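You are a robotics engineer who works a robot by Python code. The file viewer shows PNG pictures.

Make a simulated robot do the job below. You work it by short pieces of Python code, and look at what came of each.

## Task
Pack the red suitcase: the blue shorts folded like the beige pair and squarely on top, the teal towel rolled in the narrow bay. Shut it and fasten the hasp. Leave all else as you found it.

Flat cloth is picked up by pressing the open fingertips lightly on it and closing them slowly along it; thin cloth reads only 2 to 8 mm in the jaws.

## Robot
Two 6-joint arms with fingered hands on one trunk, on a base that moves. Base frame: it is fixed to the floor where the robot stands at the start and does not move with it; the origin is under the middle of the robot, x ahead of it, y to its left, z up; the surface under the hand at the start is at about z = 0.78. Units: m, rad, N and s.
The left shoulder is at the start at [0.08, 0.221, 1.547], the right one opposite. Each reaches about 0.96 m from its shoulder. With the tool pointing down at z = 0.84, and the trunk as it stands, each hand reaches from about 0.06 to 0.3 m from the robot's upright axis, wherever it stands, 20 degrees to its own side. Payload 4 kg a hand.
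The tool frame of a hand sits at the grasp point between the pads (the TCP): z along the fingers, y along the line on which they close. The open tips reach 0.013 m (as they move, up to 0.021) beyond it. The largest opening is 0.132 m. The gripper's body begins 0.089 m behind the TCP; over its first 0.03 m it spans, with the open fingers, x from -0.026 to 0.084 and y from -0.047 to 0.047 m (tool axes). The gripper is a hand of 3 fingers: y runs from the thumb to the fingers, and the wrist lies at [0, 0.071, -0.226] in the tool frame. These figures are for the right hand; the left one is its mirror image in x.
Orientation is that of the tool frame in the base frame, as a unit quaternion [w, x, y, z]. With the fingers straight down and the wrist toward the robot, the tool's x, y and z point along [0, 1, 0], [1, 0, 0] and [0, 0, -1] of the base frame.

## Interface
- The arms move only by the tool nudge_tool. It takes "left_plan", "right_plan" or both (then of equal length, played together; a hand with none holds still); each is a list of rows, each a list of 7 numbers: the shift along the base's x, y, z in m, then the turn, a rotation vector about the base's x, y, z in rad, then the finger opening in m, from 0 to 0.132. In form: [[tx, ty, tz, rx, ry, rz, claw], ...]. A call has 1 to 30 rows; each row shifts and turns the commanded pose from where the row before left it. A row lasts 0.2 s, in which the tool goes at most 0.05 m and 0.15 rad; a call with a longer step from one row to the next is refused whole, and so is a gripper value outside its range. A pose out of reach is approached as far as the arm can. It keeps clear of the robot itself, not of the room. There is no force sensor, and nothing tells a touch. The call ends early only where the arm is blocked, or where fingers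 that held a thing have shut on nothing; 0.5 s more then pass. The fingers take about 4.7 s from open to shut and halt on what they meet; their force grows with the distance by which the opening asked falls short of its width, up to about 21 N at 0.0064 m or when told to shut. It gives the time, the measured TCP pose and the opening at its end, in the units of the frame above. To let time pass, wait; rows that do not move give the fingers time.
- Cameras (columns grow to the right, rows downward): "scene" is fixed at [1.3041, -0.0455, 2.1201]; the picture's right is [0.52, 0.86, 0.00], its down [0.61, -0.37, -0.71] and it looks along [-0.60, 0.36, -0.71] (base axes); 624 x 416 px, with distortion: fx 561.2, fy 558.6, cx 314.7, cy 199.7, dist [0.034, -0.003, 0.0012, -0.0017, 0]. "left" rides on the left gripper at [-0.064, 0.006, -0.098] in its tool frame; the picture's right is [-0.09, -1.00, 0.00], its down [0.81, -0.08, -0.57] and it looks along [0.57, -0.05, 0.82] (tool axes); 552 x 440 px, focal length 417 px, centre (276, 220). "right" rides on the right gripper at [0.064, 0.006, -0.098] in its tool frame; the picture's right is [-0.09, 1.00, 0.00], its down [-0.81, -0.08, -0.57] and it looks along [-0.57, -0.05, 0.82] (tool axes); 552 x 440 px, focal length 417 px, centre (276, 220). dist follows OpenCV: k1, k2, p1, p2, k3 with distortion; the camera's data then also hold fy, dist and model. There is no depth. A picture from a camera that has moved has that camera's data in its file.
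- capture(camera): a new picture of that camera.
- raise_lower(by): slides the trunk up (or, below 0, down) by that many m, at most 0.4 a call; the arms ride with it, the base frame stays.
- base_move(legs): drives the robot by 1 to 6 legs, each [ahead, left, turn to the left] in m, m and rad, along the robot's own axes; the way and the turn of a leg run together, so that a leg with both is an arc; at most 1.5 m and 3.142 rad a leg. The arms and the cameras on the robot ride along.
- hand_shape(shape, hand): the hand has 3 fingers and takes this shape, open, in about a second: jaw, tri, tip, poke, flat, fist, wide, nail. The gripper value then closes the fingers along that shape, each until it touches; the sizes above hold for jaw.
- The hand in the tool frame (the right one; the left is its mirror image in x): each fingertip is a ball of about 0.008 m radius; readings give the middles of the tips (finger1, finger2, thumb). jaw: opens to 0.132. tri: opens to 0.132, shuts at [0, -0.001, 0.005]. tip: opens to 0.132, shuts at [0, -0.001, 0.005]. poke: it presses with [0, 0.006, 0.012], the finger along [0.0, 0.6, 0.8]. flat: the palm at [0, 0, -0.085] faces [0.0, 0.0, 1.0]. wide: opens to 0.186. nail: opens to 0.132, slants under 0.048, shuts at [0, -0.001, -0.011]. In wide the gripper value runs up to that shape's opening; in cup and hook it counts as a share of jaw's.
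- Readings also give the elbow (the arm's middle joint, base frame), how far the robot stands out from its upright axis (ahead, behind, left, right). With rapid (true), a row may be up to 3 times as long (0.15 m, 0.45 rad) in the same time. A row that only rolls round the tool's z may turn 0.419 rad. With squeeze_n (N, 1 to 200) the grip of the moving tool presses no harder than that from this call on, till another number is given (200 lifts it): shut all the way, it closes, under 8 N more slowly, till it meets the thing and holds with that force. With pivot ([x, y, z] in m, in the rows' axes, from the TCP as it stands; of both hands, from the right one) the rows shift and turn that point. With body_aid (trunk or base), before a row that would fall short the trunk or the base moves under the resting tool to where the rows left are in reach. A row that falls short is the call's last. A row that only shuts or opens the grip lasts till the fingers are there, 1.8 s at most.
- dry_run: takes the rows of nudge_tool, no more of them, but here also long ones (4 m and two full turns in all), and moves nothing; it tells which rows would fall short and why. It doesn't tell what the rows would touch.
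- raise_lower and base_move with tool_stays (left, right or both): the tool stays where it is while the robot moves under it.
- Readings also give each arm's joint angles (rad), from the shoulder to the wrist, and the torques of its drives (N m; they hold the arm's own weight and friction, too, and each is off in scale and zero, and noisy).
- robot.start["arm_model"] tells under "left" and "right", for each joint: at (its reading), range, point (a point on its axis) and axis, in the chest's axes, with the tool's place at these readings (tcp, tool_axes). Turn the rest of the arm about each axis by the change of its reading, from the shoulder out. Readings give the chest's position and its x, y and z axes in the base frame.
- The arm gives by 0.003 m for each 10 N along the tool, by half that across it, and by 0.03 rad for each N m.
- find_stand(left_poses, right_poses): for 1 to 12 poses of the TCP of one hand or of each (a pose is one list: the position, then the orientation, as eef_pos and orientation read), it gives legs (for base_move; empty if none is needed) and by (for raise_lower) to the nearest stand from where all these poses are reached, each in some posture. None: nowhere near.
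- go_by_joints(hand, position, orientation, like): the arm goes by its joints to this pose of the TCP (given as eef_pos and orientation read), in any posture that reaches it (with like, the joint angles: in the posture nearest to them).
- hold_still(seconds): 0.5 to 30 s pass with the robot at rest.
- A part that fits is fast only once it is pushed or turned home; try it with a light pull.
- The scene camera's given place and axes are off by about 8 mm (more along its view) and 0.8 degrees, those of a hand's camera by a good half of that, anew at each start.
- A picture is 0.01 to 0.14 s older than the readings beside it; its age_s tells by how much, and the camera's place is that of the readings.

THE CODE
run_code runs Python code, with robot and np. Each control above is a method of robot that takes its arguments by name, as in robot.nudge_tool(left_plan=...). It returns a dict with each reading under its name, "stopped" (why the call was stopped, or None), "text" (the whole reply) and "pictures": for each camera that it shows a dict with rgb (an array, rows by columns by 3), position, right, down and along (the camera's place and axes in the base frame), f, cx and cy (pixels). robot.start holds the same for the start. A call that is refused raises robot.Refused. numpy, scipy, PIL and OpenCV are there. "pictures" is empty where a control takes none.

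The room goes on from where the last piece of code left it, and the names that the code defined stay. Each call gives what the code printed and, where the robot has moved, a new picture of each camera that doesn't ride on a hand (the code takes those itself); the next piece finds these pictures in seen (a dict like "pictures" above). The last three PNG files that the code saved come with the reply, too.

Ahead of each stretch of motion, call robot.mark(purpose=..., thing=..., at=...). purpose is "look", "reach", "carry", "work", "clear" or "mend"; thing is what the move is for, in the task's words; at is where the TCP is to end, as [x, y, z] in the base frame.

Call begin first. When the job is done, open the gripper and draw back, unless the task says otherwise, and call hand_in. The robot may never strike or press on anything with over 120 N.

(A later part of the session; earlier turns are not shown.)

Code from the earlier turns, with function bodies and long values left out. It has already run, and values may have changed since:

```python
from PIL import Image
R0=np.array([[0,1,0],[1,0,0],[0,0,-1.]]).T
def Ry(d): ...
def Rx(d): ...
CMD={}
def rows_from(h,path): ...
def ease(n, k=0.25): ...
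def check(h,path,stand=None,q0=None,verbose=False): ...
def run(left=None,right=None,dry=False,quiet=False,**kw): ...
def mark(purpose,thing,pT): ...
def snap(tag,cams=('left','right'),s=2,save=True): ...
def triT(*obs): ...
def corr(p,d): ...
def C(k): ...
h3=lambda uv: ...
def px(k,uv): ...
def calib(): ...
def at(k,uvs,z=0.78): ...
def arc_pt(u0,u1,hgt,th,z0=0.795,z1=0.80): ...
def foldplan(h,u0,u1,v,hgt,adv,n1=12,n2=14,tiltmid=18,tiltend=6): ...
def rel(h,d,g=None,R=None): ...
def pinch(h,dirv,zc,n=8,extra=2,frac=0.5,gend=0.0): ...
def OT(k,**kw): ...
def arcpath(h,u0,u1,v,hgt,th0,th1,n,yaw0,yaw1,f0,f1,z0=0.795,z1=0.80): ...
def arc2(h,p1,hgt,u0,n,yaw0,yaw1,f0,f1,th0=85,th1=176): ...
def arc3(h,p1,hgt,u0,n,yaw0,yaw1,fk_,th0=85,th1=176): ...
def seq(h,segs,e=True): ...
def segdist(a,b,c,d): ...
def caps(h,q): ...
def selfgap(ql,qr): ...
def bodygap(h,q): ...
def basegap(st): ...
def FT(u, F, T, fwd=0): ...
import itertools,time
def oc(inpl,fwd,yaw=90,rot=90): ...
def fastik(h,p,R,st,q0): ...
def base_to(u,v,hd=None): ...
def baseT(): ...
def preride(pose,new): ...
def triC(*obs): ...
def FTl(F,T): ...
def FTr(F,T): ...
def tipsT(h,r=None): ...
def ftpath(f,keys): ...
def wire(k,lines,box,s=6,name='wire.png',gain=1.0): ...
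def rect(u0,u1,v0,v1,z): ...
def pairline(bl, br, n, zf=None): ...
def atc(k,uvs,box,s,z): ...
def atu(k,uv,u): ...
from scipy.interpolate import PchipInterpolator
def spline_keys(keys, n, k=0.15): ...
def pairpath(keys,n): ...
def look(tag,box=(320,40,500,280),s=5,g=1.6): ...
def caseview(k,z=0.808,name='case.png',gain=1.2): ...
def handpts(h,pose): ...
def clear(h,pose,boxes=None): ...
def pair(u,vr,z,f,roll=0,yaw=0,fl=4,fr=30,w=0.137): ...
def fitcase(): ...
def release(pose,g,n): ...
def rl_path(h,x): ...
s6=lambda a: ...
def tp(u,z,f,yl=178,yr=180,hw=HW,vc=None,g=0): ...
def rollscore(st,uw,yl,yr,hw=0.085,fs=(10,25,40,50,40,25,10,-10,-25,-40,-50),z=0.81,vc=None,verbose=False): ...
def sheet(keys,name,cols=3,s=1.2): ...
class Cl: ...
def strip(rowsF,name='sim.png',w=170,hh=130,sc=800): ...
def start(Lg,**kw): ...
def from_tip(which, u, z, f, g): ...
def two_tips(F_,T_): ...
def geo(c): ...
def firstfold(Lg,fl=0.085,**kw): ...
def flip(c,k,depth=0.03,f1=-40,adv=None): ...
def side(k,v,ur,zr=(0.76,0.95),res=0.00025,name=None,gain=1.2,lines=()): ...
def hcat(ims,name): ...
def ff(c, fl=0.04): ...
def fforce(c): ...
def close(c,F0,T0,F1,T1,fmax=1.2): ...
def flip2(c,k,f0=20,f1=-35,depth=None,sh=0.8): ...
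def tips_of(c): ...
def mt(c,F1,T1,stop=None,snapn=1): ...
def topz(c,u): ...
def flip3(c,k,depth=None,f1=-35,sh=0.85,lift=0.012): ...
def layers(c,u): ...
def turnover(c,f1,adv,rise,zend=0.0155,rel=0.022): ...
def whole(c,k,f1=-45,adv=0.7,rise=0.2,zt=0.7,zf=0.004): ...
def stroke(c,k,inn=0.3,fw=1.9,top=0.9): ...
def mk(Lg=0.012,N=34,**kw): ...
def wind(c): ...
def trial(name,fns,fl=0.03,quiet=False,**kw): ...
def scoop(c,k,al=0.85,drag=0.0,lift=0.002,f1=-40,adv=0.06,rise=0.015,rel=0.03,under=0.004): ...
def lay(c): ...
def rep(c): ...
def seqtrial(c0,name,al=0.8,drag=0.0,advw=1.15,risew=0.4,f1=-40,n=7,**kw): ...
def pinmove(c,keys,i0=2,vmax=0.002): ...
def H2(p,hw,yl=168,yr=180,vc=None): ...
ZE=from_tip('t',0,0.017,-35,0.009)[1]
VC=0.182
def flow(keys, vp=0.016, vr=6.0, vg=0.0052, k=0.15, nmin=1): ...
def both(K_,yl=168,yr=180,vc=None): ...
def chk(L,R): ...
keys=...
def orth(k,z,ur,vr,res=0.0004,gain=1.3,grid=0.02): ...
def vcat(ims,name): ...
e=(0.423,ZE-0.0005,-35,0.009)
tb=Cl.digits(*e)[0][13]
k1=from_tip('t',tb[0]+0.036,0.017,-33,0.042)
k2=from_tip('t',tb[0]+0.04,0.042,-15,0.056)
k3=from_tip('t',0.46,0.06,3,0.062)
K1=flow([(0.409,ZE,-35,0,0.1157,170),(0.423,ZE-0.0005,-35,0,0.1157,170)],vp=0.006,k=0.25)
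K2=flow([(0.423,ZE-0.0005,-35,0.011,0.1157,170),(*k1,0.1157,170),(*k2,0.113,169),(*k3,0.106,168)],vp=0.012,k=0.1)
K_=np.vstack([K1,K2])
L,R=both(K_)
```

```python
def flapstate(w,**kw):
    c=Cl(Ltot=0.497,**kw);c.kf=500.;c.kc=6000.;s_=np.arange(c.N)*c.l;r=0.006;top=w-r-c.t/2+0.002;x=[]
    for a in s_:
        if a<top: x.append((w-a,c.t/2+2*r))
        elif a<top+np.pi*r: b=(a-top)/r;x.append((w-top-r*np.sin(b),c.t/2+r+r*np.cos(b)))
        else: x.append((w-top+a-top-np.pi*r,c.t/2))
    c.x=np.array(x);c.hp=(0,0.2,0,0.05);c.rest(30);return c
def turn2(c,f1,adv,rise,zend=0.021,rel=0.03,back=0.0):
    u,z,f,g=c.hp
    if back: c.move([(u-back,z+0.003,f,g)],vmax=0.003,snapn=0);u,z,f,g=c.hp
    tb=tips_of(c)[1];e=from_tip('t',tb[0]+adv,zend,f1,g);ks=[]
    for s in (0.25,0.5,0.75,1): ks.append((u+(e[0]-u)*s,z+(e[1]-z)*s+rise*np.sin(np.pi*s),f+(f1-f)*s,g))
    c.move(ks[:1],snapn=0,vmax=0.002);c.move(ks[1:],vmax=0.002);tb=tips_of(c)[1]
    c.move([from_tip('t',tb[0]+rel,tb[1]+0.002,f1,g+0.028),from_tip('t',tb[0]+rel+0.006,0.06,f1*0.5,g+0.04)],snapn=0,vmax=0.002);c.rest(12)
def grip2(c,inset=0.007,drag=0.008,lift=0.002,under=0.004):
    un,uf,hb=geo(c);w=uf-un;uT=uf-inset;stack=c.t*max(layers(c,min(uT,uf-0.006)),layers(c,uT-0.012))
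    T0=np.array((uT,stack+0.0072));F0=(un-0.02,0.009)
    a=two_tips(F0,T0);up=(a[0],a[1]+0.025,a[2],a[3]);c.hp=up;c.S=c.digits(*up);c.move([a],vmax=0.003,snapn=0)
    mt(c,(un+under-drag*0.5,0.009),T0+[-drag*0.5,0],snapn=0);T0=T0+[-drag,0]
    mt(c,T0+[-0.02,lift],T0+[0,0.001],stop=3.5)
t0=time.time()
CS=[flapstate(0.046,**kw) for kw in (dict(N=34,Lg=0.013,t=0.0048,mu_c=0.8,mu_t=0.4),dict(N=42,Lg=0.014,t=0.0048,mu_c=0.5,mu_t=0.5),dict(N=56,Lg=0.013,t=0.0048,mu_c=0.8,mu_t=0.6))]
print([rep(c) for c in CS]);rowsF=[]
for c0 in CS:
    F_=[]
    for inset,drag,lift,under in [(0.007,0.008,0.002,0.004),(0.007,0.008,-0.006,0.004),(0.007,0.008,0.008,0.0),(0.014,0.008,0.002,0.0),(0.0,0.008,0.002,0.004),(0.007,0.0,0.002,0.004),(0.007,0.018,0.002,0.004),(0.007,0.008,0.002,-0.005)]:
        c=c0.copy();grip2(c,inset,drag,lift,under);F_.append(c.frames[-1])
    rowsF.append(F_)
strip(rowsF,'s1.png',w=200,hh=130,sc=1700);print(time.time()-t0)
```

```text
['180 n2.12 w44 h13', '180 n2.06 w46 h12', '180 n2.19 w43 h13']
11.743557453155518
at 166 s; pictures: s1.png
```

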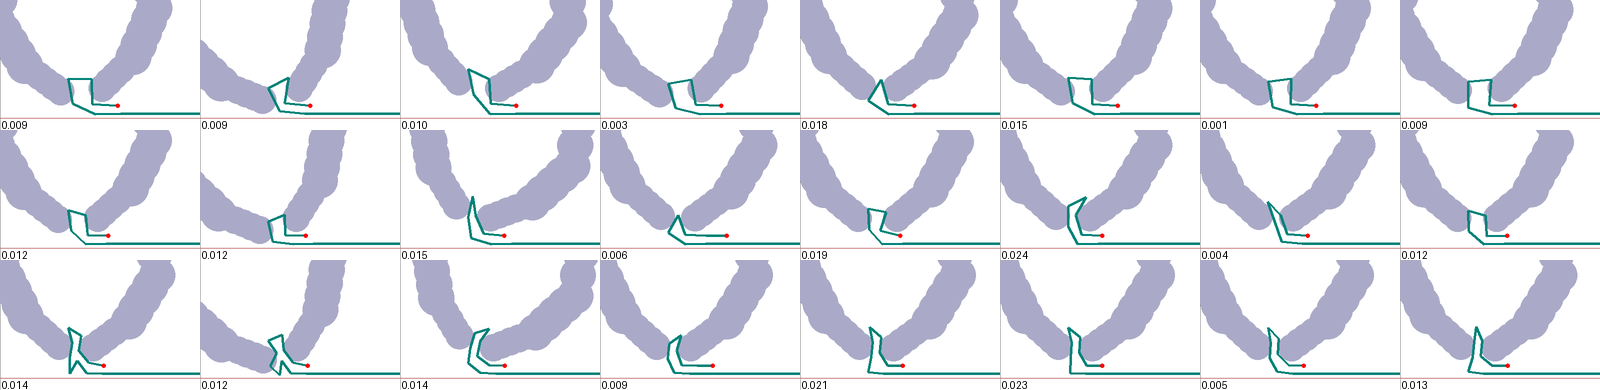

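```python
t0=time.time();G=[]
for c0 in CS:
    c=c0.copy();grip2(c,0.004,0.006,0.005,0.002);u,z,f,g=c.hp;c.move([(u-0.02,z+0.004,f,g)],vmax=0.003);G.append(c);print(np.round(c.hp,4))
rowsF=[]
for adv,rise in [(0.045,0.008),(0.045,0.016),(0.055,0.008),(0.055,0.016),(0.065,0.016)]:
    o=[];F_=[]
    for c0 in G:
        c=c0.copy();turn2(c,-35,adv,rise);o.append(rep(c));F_+=c.frames[0:1]+c.frames[2:]
    print(adv,rise,o);rowsF.append(F_)
strip(rowsF,'s1.png',w=170,hh=120,sc=1300);print(time.time()-t0)
```

```text
[ 0.0019  0.0272 -5.4623  0.0069]
[  0.0046   0.0282 -11.3099   0.0044]
[  0.0049   0.0282 -11.3099   0.0044]
0.045 0.008 ['360 n2.66 w54 h14', '360 n3.15 w39 h20', '360 n2.49 w50 h19']
0.045 0.016 ['360 n2.73 w52 h15', '360 n3.12 w39 h20', '360 n2.49 w51 h19']
0.055 0.008 ['360 n2.56 w59 h12', '360 n2.83 w45 h22', '248 n2.28 w55 h19']
0.055 0.016 ['360 n2.56 w58 h12', '360 n2.82 w45 h22', '270 n2.35 w53 h21']
0.065 0.016 ['360 n2.69 w58 h16', '360 n2.78 w51 h19', '360 n2.41 w60 h16']
15.486481189727783
at 166 s; pictures: s1.png
```

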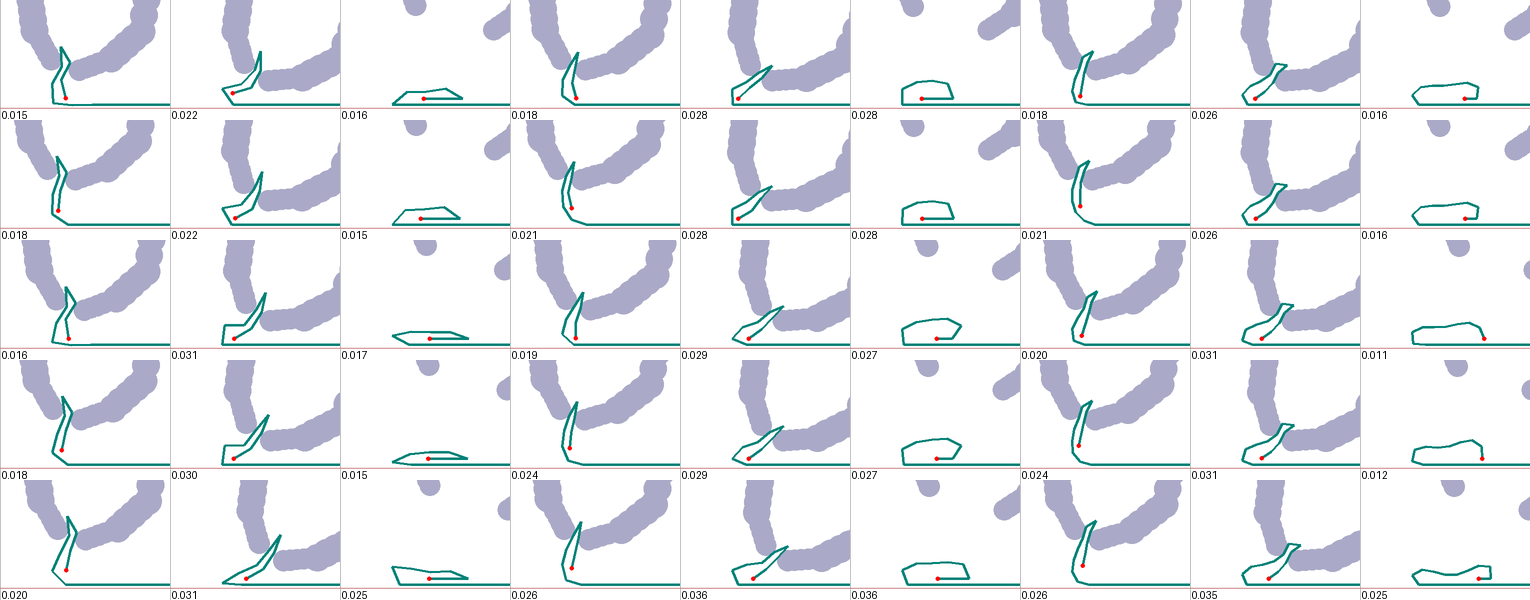

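```python
def turn3(c,f1,adv,rise,nl=3,zend=0.021,rel=0.03,fwd=0.004,press=0.003):
    u,z,f,g=c.hp;tb=tips_of(c)[1];e=from_tip('t',tb[0]+adv,zend,f1,g);ks=[]
    for s in (0.25,0.5,0.75,1): ks.append((u+(e[0]-u)*s,z+(e[1]-z)*s+rise*np.sin(np.pi*s),f+(f1-f)*s,g))
    c.move(ks[:3],snapn=0,vmax=0.002);c.move(ks[3:],vmax=0.002);F0,T0=tips_of(c);zf=nl*c.t+0.008+press
    mt(c,(F0[0]+fwd*0.5,zf+0.002),(T0[0]+rel*0.4,zend-0.002));mt(c,(F0[0]+fwd,zf),(T0[0]+rel,zend-0.002))
    F0,T0=tips_of(c);mt(c,F0+[0,0.03],T0+[0.008,0.035],snapn=0);c.rest(12)
t0=time.time();rowsF=[]
for adv,rise,fwd,press in [(0.045,0.010,0.004,0.003),(0.038,0.010,0.008,0.003),(0.055,0.010,0.0,0.003),(0.045,0.010,0.004,0.0),(0.045,0.010,0.014,0.002)]:
    o=[];F_=[]
    for c0 in G:
        c=c0.copy();turn3(c,-35,adv,rise,fwd=fwd,press=press);o.append(rep(c));F_+=c.frames[1:]
    print(adv,rise,fwd,press,o);rowsF.append(F_)
strip(rowsF,'s1.png',w=170,hh=120,sc=1300);print(time.time()-t0)
```

```text
0.045 0.01 0.004 0.003 ['360 n2.59 w56 h20', '360 n3.24 w37 h21', '360 n2.68 w50 h19']
0.038 0.01 0.008 0.003 ['360 n2.59 w56 h20', '360 n3.28 w35 h22', '360 n2.71 w48 h19']
0.055 0.01 0.0 0.003 ['360 n2.62 w55 h22', '360 n2.96 w43 h20', '347 n2.44 w53 h19']
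0.045 0.01 0.004 0.0 ['360 n2.71 w52 h15', '360 n3.23 w37 h21', '360 n2.68 w50 h19']
0.045 0.01 0.014 0.002 ['360 n2.91 w55 h14', '360 n2.93 w43 h20', '360 n2.40 w59 h17']
16.23603081703186
at 166 s; pictures: s1.png
```

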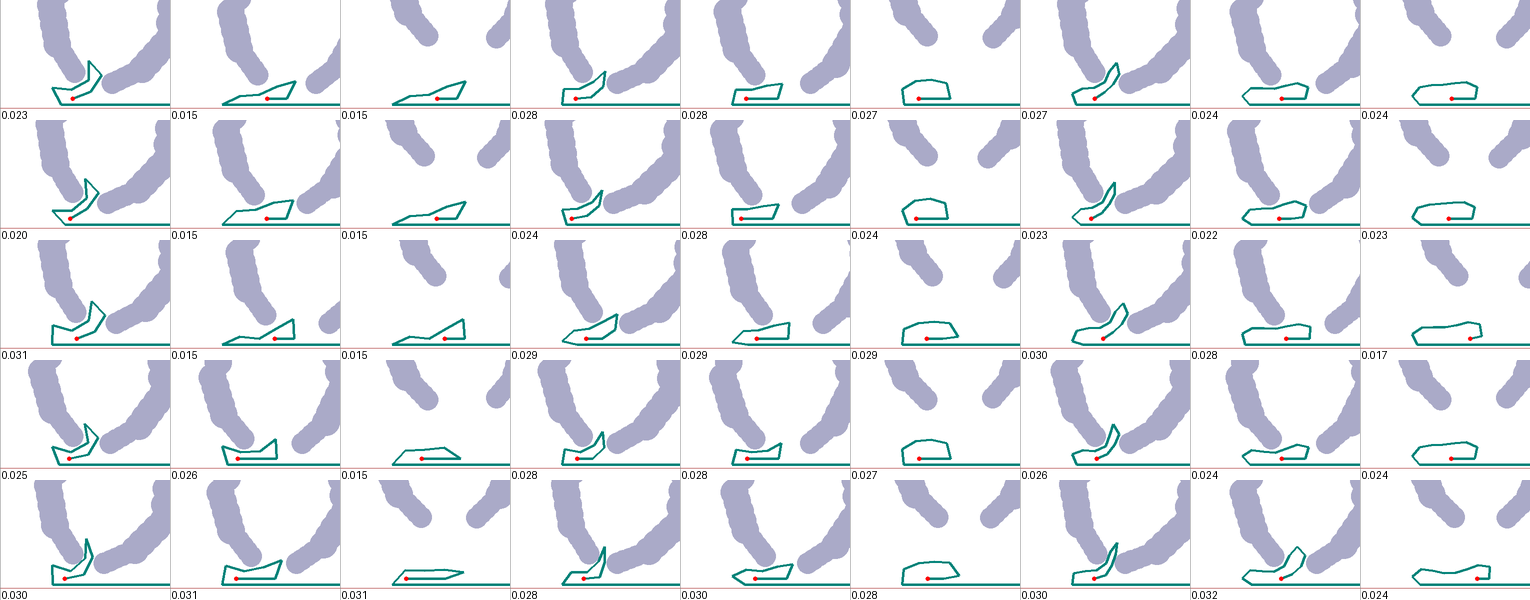

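```python
YL=165;HW2=0.076
def tk(F_,T_,hw=None,yl=None): return (*two_tips(F_,T_),HW2 if hw is None else hw,YL if yl is None else yl)
def cur():
    pl,pr=CMD['left'],CMD['right'];zt=pr[1][:,2];f=np.degrees(np.arctan2(zt[0],-zt[2]));Rl=(Ry(-f)).T@pl[1]@R0.T
    return (pr[0][0],pr[0][2]-0.78,f,pr[2],(pl[0][1]-pr[0][1])/2,np.degrees(np.arctan2(Rl[1,0],Rl[0,0]))%360)
print(cur())
def fixgap(K_,g0):
    K_=K_.copy();g=g0
    for k_ in K_:
        if abs(k_[3]-g)<0.003 and k_[3]>0: k_[3]=g
        g=k_[3]
    return K_
K1=flow([cur(),tk((0.388,0.032),(0.452,0.040),0.080,166),tk((0.390,0.0095),(0.451,0.0175))],vp=0.009,k=0.25)
K2=flow([tk((0.390,0.0095),(0.451,0.0175)),tk((0.409,0.0095),(0.448,0.0175)),tk((0.425,0.0225),(0.445,0.0185))],vg=0.0045,vr=5,k=0.01)
e=K2[-1].copy();e[3]=0
K_=fixgap(np.vstack([K1,K2,e,e]),cur()[3]);print(np.round(K_[:,:5],4).tolist())
L,R=both(K_);chk(L,R)
mark('reach','teal towel',[0.435,VC,0.805])
run(L,R,squeeze_n=10)
snap('u5',cams=('left','right','scene'),save=False)
wire('u5s',[],(180,220,340,370),s=7,name='w.png',gain=1.3)
sheet(['u5l','u5r'],'a.png',cols=2,s=1.5)
```

```text
(np.float64(0.4208179363414784), np.float64(0.06245273061292078), np.float64(3.0000000000000004), np.float64(0.06199999999999999), np.float64(0.10599999999999998), np.float64(168.0))
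[[0.4206, 0.0611, 3.5215, 0.062, 0.1029], [0.4202, 0.0578, 4.5934, 0.0572, 0.0964], [0.4198, 0.053, 5.72, 0.0538, 0.0895], [0.4196, 0.0477, 6.5705, 0.0538, 0.0841], [0.4194, 0.0418, 7.0689, 0.0489, 0.0805], [0.4195, 0.0354, 7.2671, 0.0489, 0.0784], [0.4196, 0.0279, 7.4054, 0.0489, 0.0768], [0.4198, 0.0211, 7.4646, 0.0456, 0.0761], [0.4199, 0.018, 7.4716, 0.0456, 0.076], [0.4213, 0.0179, 9.4421, 0.0412, 0.076], [0.4228, 0.0179, 10.6563, 0.0369, 0.076], [0.4243, 0.0179, 11.2973, 0.0327, 0.076], [0.4258, 0.0179, 11.5482, 0.0285, 0.076], [0.4274, 0.0179, 11.5921, 0.0243, 0.076], [0.429, 0.0182, 10.6028, 0.0203, 0.076], [0.4307, 0.0193, 7.3208, 0.0162, 0.076], [0.4324, 0.0208, 2.2338, 0.0122, 0.076], [0.4341, 0.0228, -4.1468, 0.0083, 0.076], [0.4359, 0.0249, -11.3099, 0.0044, 0.076], [0.4359, 0.0249, -11.3099, 0.0, 0.076], [0.4359, 0.0249, -11.3099, 0.0, 0.076]]
left worst margin (rad,row,joint) (np.float64(0.26), 18, 5) max joint step 0.15 end q [-0.11 -0.23  1.93  0.24 -1.25  2.74]
right worst margin (rad,row,joint) (np.float64(0.55), 1, 4) max joint step 0.13 end q [-0.77 -0.08  1.79 -0.42 -1.45 -2.13]
rows 21 body 0.012 self 0.038 clear -0.0 0.0 step [0.008, 0.118]
t 171.4 stopped None stand [ 0.1    0.004 13.97   1.409]
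left [0.4353 0.2581 0.8039] err [-0.0006  0.0001 -0.001 ] rot [-0.003  0.001 -0.003] gap 0.0096 tips [[-0.0123, 0.0099, 0.0038], [0.0117, 0.0114, 0.0053], [-0.0002, -0.0098, 0.0021]]
    q [-0.108, -0.239, 0.0, 1.929, 0.246, -1.241, 2.733] tau [-0.27, 5.04, 0.55, 7.45, -0.27, 0.3, -0.12]
right [0.4346 0.106  0.8035] err [-0.0013 -0.     -0.0014] rot [-0.001  0.001 -0.005] gap 0.0112 tips [[0.0126, 0.0119, 0.004], [-0.0122, 0.0114, 0.0044], [0.0, -0.0104, 0.0023]]
    q [-0.785, -0.093, 0.0, 1.792, -0.431, -1.44, -2.108] tau [-0.58, 5.36, 1.62, 7.98, -0.09, -0.22, -0.21]
at 171 s; pictures: scene, w.png, a.png
```

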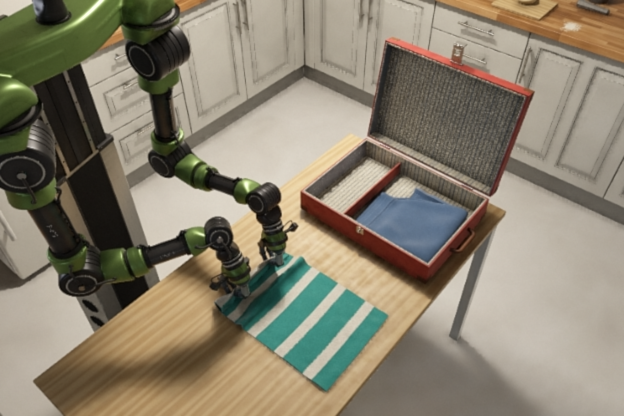

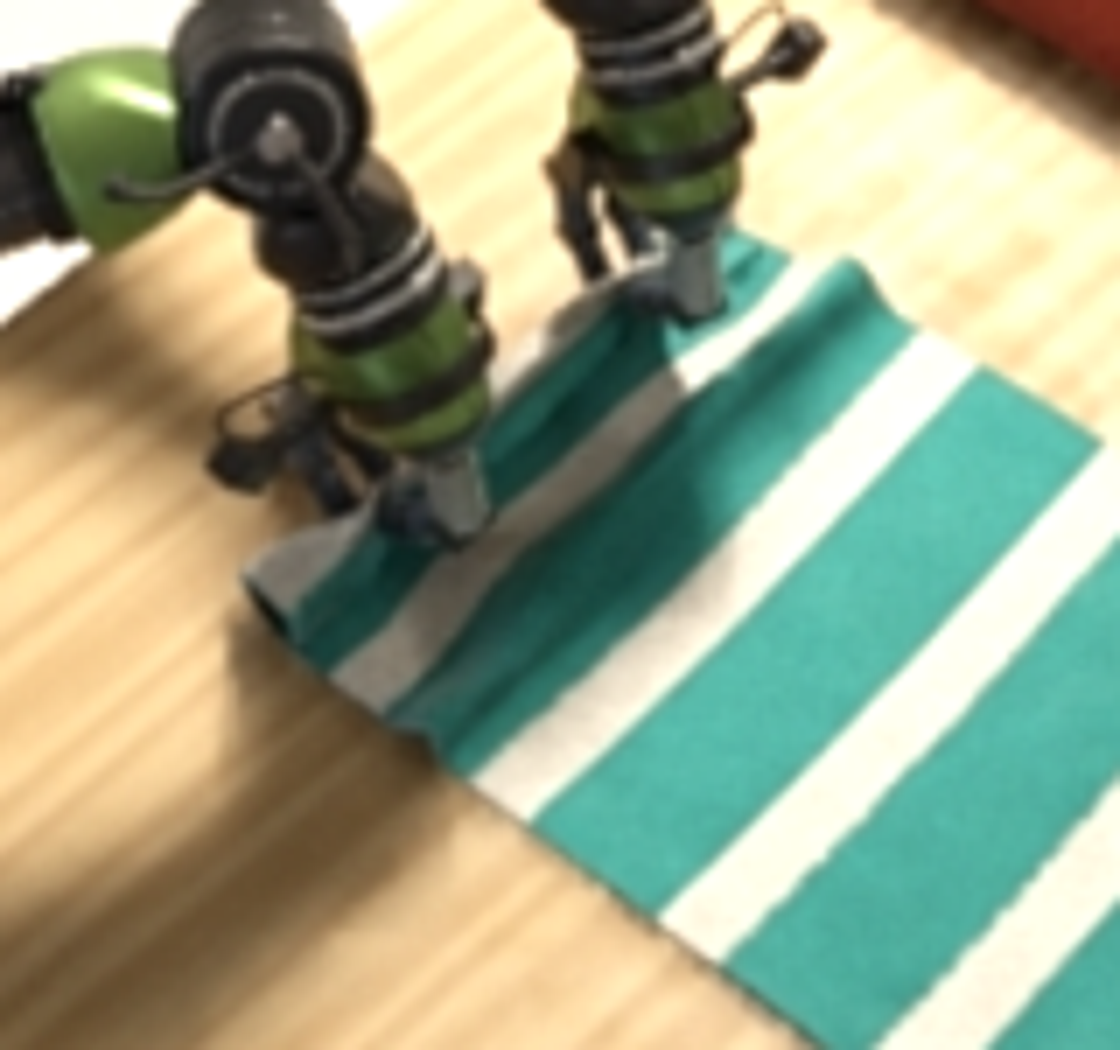

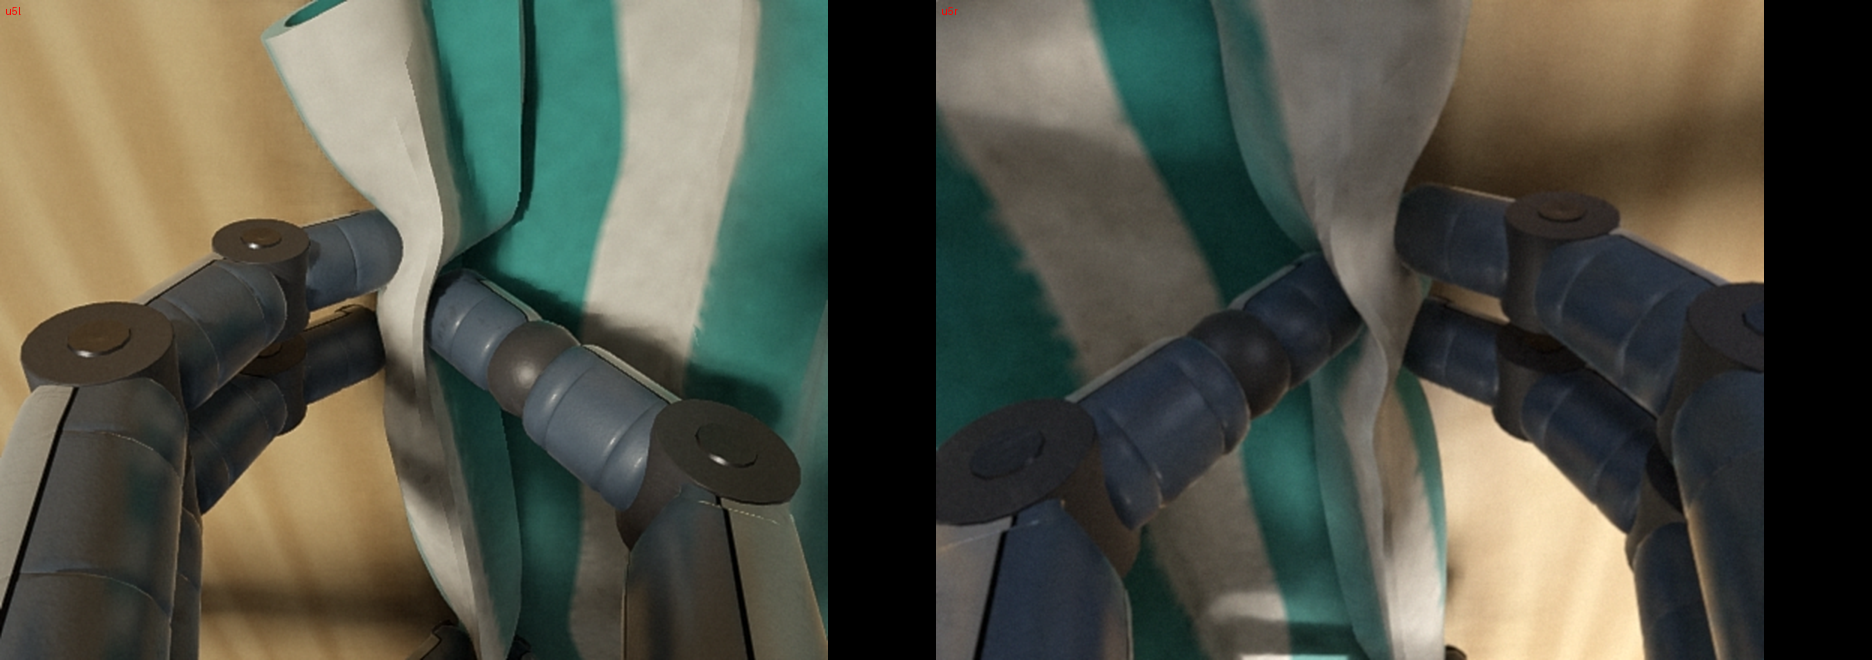

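```python
c0=cur()
K_=flow([c0,(0.405,0.030,-8,0,HW2,YL),(0.386,0.040,-6,0,HW2,YL),(0.392,0.050,-10,0,HW2,YL)],vp=0.008,k=0.2)
L,R=both(K_);chk(L,R);run(L,R,dry=True)
mark('work','teal towel',[0.392,VC,0.83])
run(L,R)
snap('u6',cams=('left','right','scene'),save=False)
wire('u6s',[],(180,220,340,370),s=7,name='w.png',gain=1.3)
sheet(['u6l','u6r'],'a.png',cols=2,s=1.5)
```

```text
left worst margin (rad,row,joint) (np.float64(0.27), 0, 5) max joint step 0.06 end q [-0.08 -0.36  2.1   0.26 -1.28  2.72]
right worst margin (rad,row,joint) (np.float64(0.45), 10, 4) max joint step 0.04 end q [-0.9  -0.14  1.92 -0.47 -1.55 -2.04]
rows 11 body 0.023 self 0.039 clear 0.01 0.01 step [0.007, 0.037]
left rows 11 max step 0.0084 0.039
right rows 11 max step 0.0084 0.039
every row is in reach
left fingertips at the last pose, as now bent (base frame): [[0.274, 0.384, 0.826], [0.275, 0.36, 0.826], [0.295, 0.374, 0.825]]
right fingertips at the last pose, as now bent (base frame): [[0.328, 0.214, 0.827], [0.32, 0.236, 0.827], [0.344, 0.232, 0.825]]
t 174.9 stopped None stand [ 0.1    0.004 13.97   1.409]
left [0.3919 0.2583 0.8284] err [-0.0001  0.0003 -0.0016] rot [-0.001  0.002 -0.001] gap 0.0083 tips [[-0.0123, 0.0099, 0.0038], [0.0117, 0.0114, 0.0053], [0.0003, -0.009, 0.0021]]
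    q [-0.084, -0.368, 0.0, 2.1, 0.257, -1.265, 2.714] tau [0.88, 2.32, 0.35, 6.55, -0.09, 0.57, -0.09]
right [0.391  0.1058 0.8288] err [-0.001  -0.0002 -0.0012] rot [-0.002  0.001 -0.003] gap 0.0092 tips [[0.0124, 0.0109, 0.0053], [-0.011, 0.0096, 0.0039], [0.0, -0.0104, 0.0023]]
    q [-0.913, -0.148, 0.0, 1.92, -0.476, -1.55, -2.026] tau [-0.83, 3.47, 1.76, 8.14, -0.18, -0.32, -0.18]
at 175 s; pictures: scene, w.png, a.png
```

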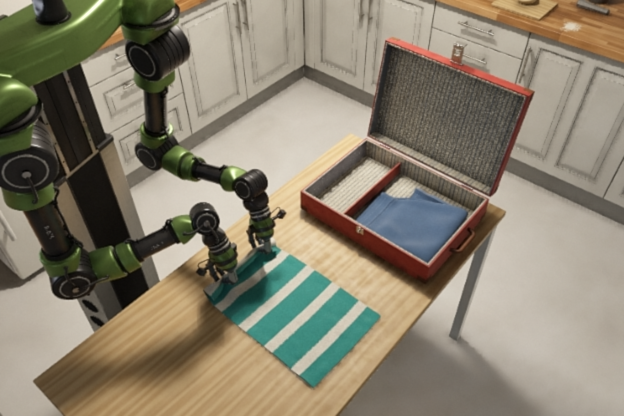

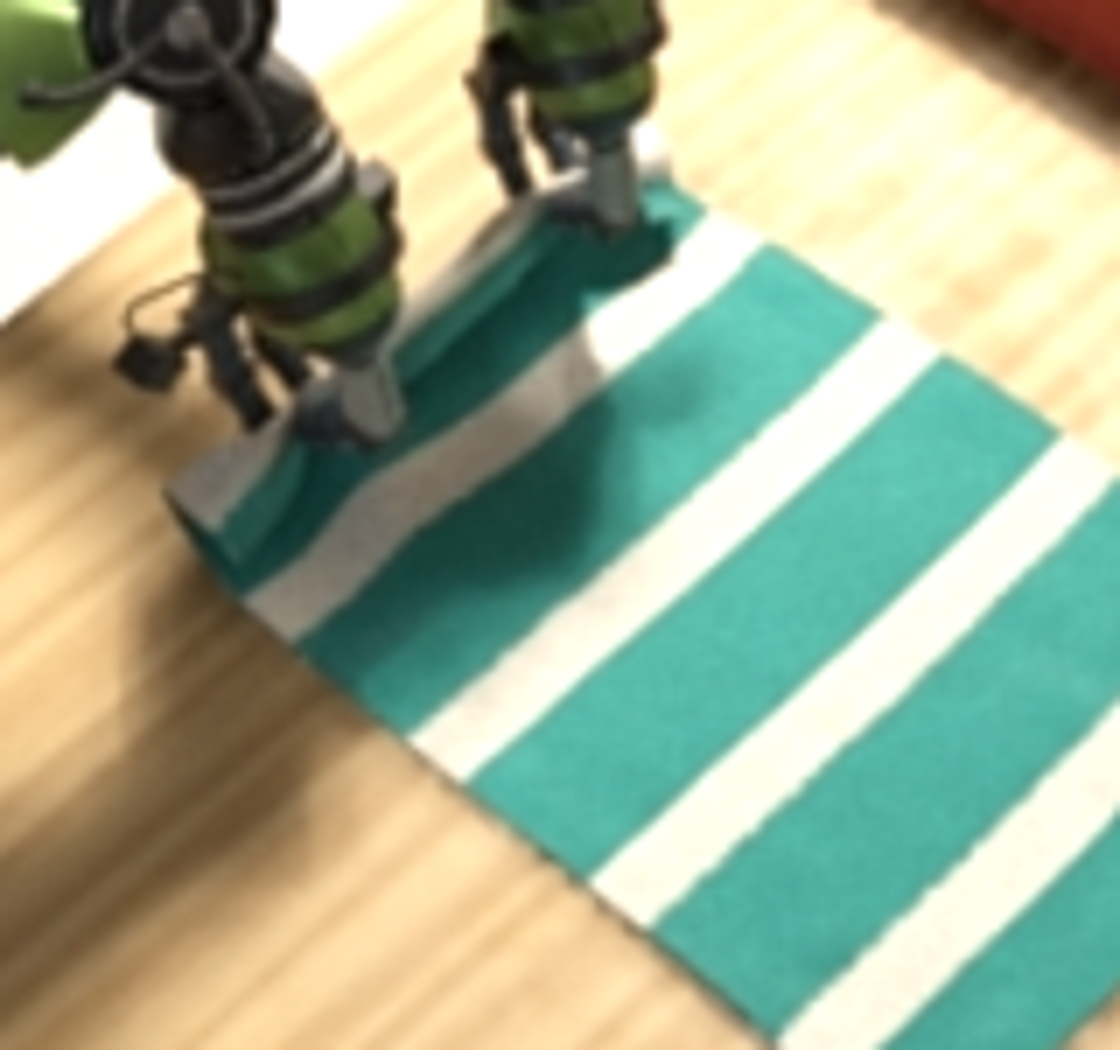

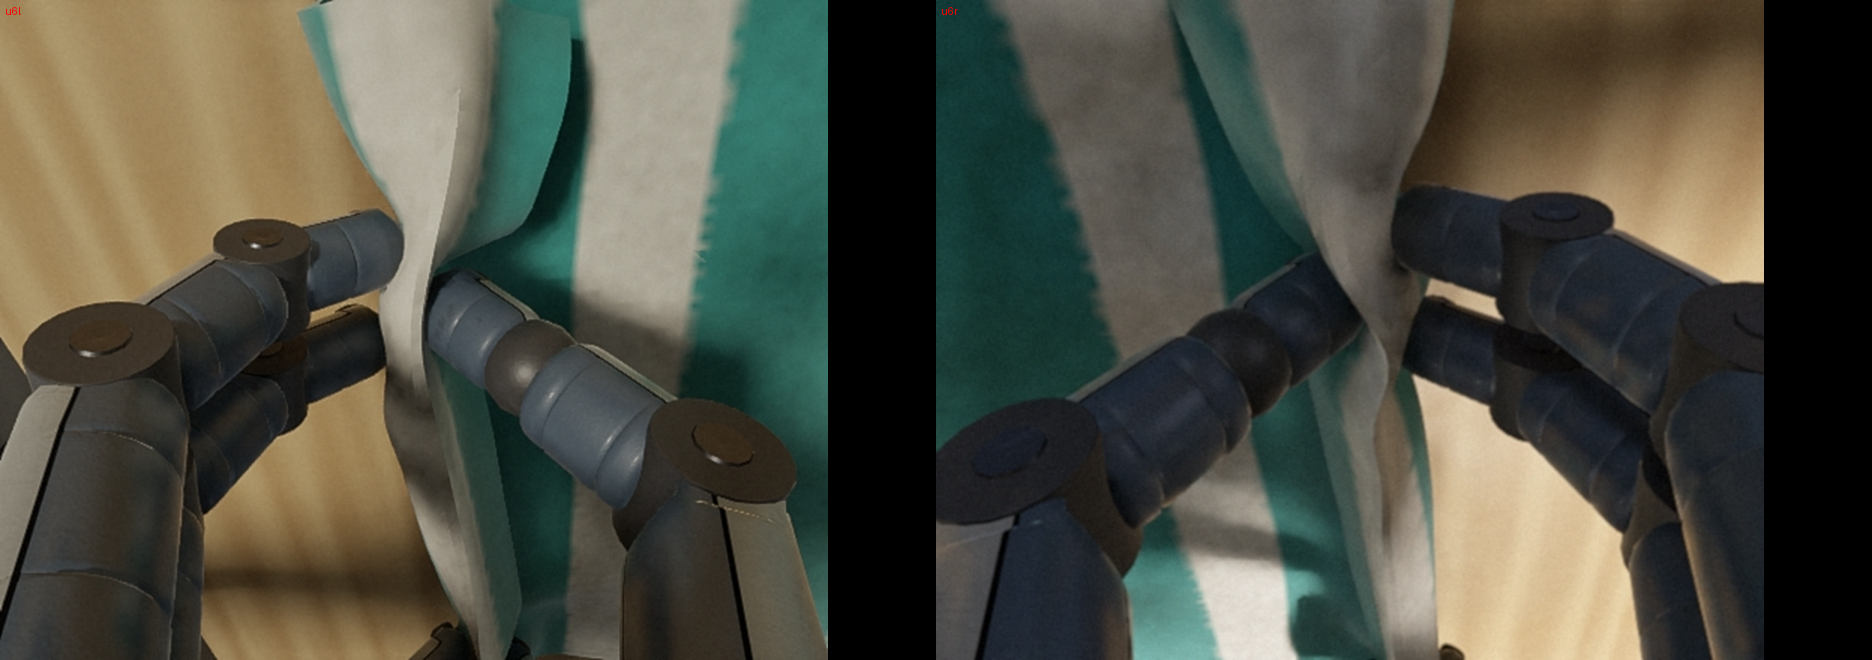

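```python
hcat([side('u6s',0.044,(0.35,0.48),zr=(0.76,0.86),res=0.0002,gain=1.8)],'a.png')
vcat([orth(k,z,(0.35,0.47),(0.0,0.36),res=0.0003,gain=1.6) for k,z in (('u6l',0.80),('u6r',0.80),('u6s',0.80))],'o.png')
OT('u6s',z=0.785,ur=(0.3,0.9),vr=(-0.05,0.45),res=0.0008,name='o2.png',grid=0.05)
```

```text
at 175 s; pictures: a.png, o.png, o2.png
```

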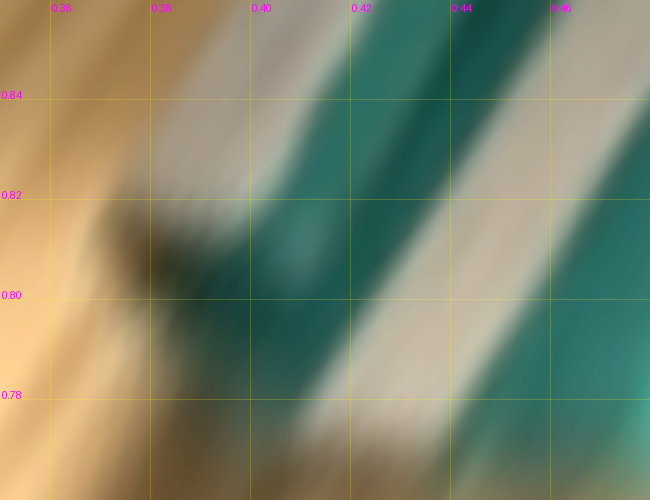

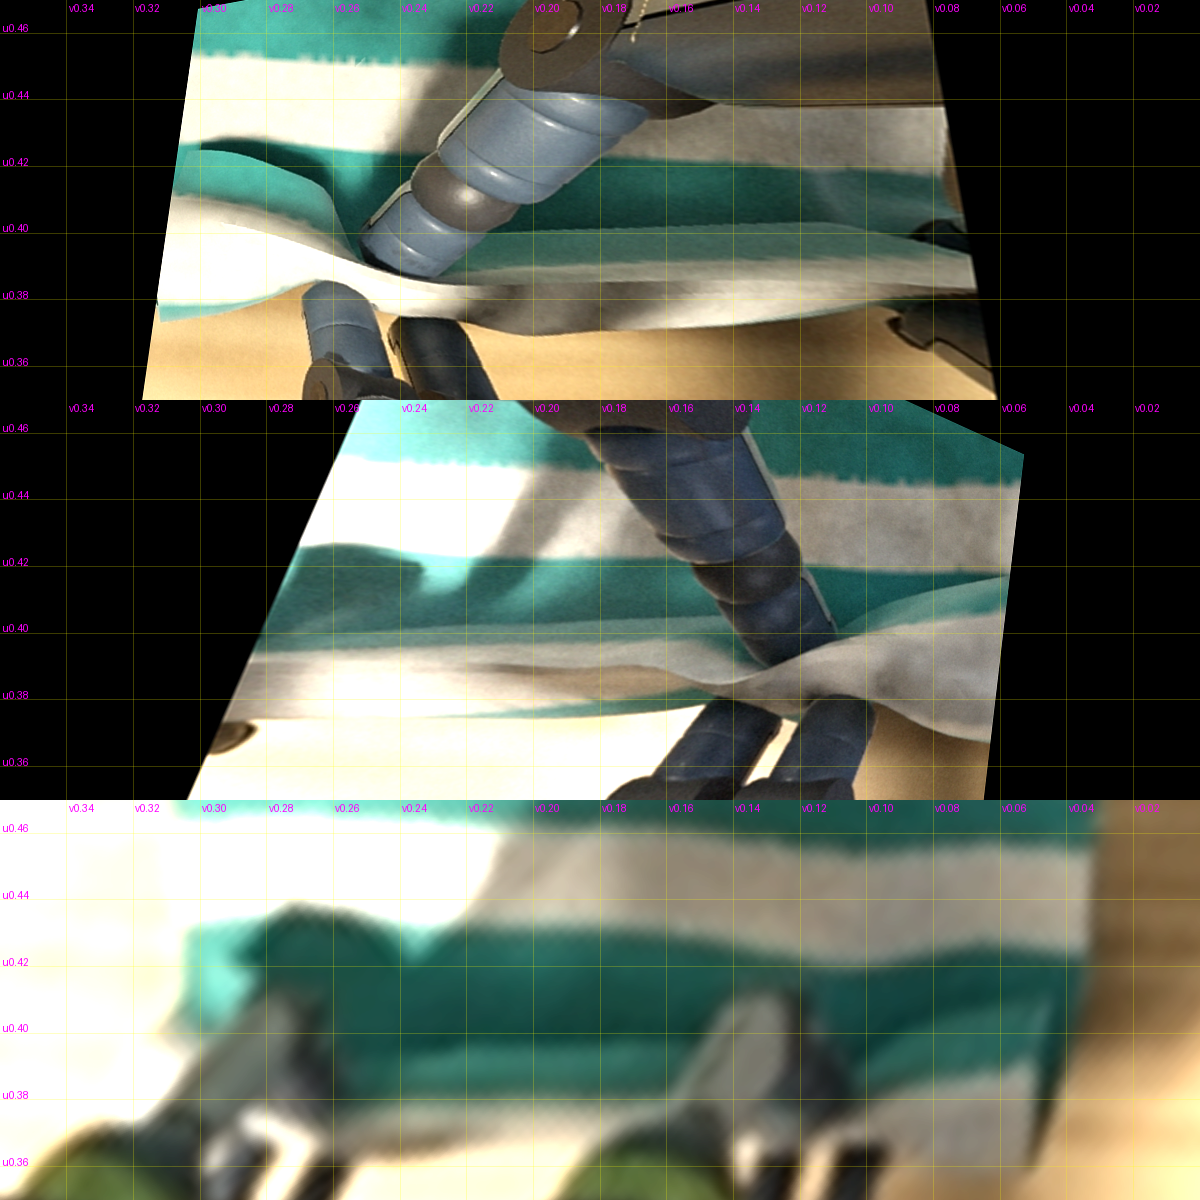

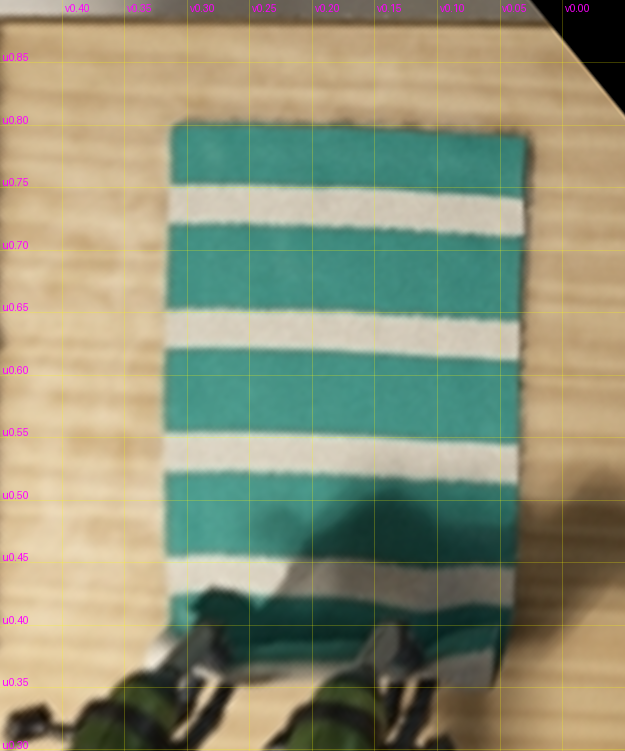

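```python
def both(K_,yl=168,yr=180,vc=None,sk=None):
    L=[];R=[]
    for k_ in K_:
        a,b=H2(k_[:4],k_[4],k_[5] if len(k_)>5 else yl,yr,k_[6] if len(k_)>6 else vc)
        if len(k_)>7: a[0][0]+=k_[7]
        L.append(a);R.append(b)
    return L,R
def cur():
    pl,pr=CMD['left'],CMD['right'];zt=pr[1][:,2];f=np.degrees(np.arctan2(zt[0],-zt[2]));Rl=(Ry(-f)).T@pl[1]@R0.T
    return tuple(float(x) for x in (pr[0][0],pr[0][2]-0.78,f,pr[2],(pl[0][1]-pr[0][1])/2,np.degrees(np.arctan2(Rl[1,0],Rl[0,0]))%360,(pl[0][1]+pr[0][1])/2,pl[0][0]-pr[0][0]))
def kk(u,z,f,g,hw=None,sk=None,yl=None,vc=None): return (u,z,f,g,HW2 if hw is None else hw,YL if yl is None else yl,VC if vc is None else vc,SK if sk is None else sk)
def tk(F_,T_,**kw): return kk(*two_tips(F_,T_),**kw)
SK=0.003
K_=flow([cur(),kk(0.405,0.054,-28,0),kk(0.418,0.049,-45,0)],vp=0.008,k=0.2)
L,R=both(K_);chk(L,R)
mark('work','teal towel',[0.418,VC,0.829])
run(L,R)
snap('u7',cams=('left','right','scene'),save=False)
wire('u7s',[],(180,220,340,370),s=7,name='w.png',gain=1.3)
sheet(['u7l','u7r'],'a.png',cols=2,s=1.5)
```

```text
left worst margin (rad,row,joint) (np.float64(0.12), 7, 5) max joint step 0.1 end q [-0.15  0.09  1.6   0.16 -1.8   2.88]
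right worst margin (rad,row,joint) (np.float64(0.26), 7, 4) max joint step 0.09 end q [-0.54  0.11  1.57  0.06 -1.75 -2.35]
rows 8 body 0.009 self 0.034 clear 0.025 0.024 step [0.005, 0.083]
t 177.1 stopped None stand [ 0.101  0.004 13.97   1.409]
left [0.4211 0.2583 0.828 ] err [ 0.0001  0.0003 -0.001 ] rot [-0.002  0.     0.001] gap 0.0086 tips [[-0.0124, 0.0112, 0.0043], [0.0117, 0.0114, 0.0053], [0.0003, -0.009, 0.0021]]
    q [-0.148, 0.073, 0.0, 1.604, 0.162, -1.792, 2.878] tau [0.16, 10.81, 0.0, 6.42, -0.24, -0.17, -0.11]
right [0.4173 0.1057 0.8276] err [-0.0007 -0.0003 -0.0014] rot [-0.006  0.002 -0.   ] gap 0.0086 tips [[0.0124, 0.0109, 0.0053], [-0.0114, 0.0122, 0.0054], [-0.0002, -0.0086, 0.0017]]
    q [-0.545, 0.101, 0.0, 1.574, 0.059, -1.738, -2.346] tau [-0.45, 8.93, 1.81, 7.67, 0.29, -0.63, -0.25]
at 177 s; pictures: scene, w.png, a.png
```

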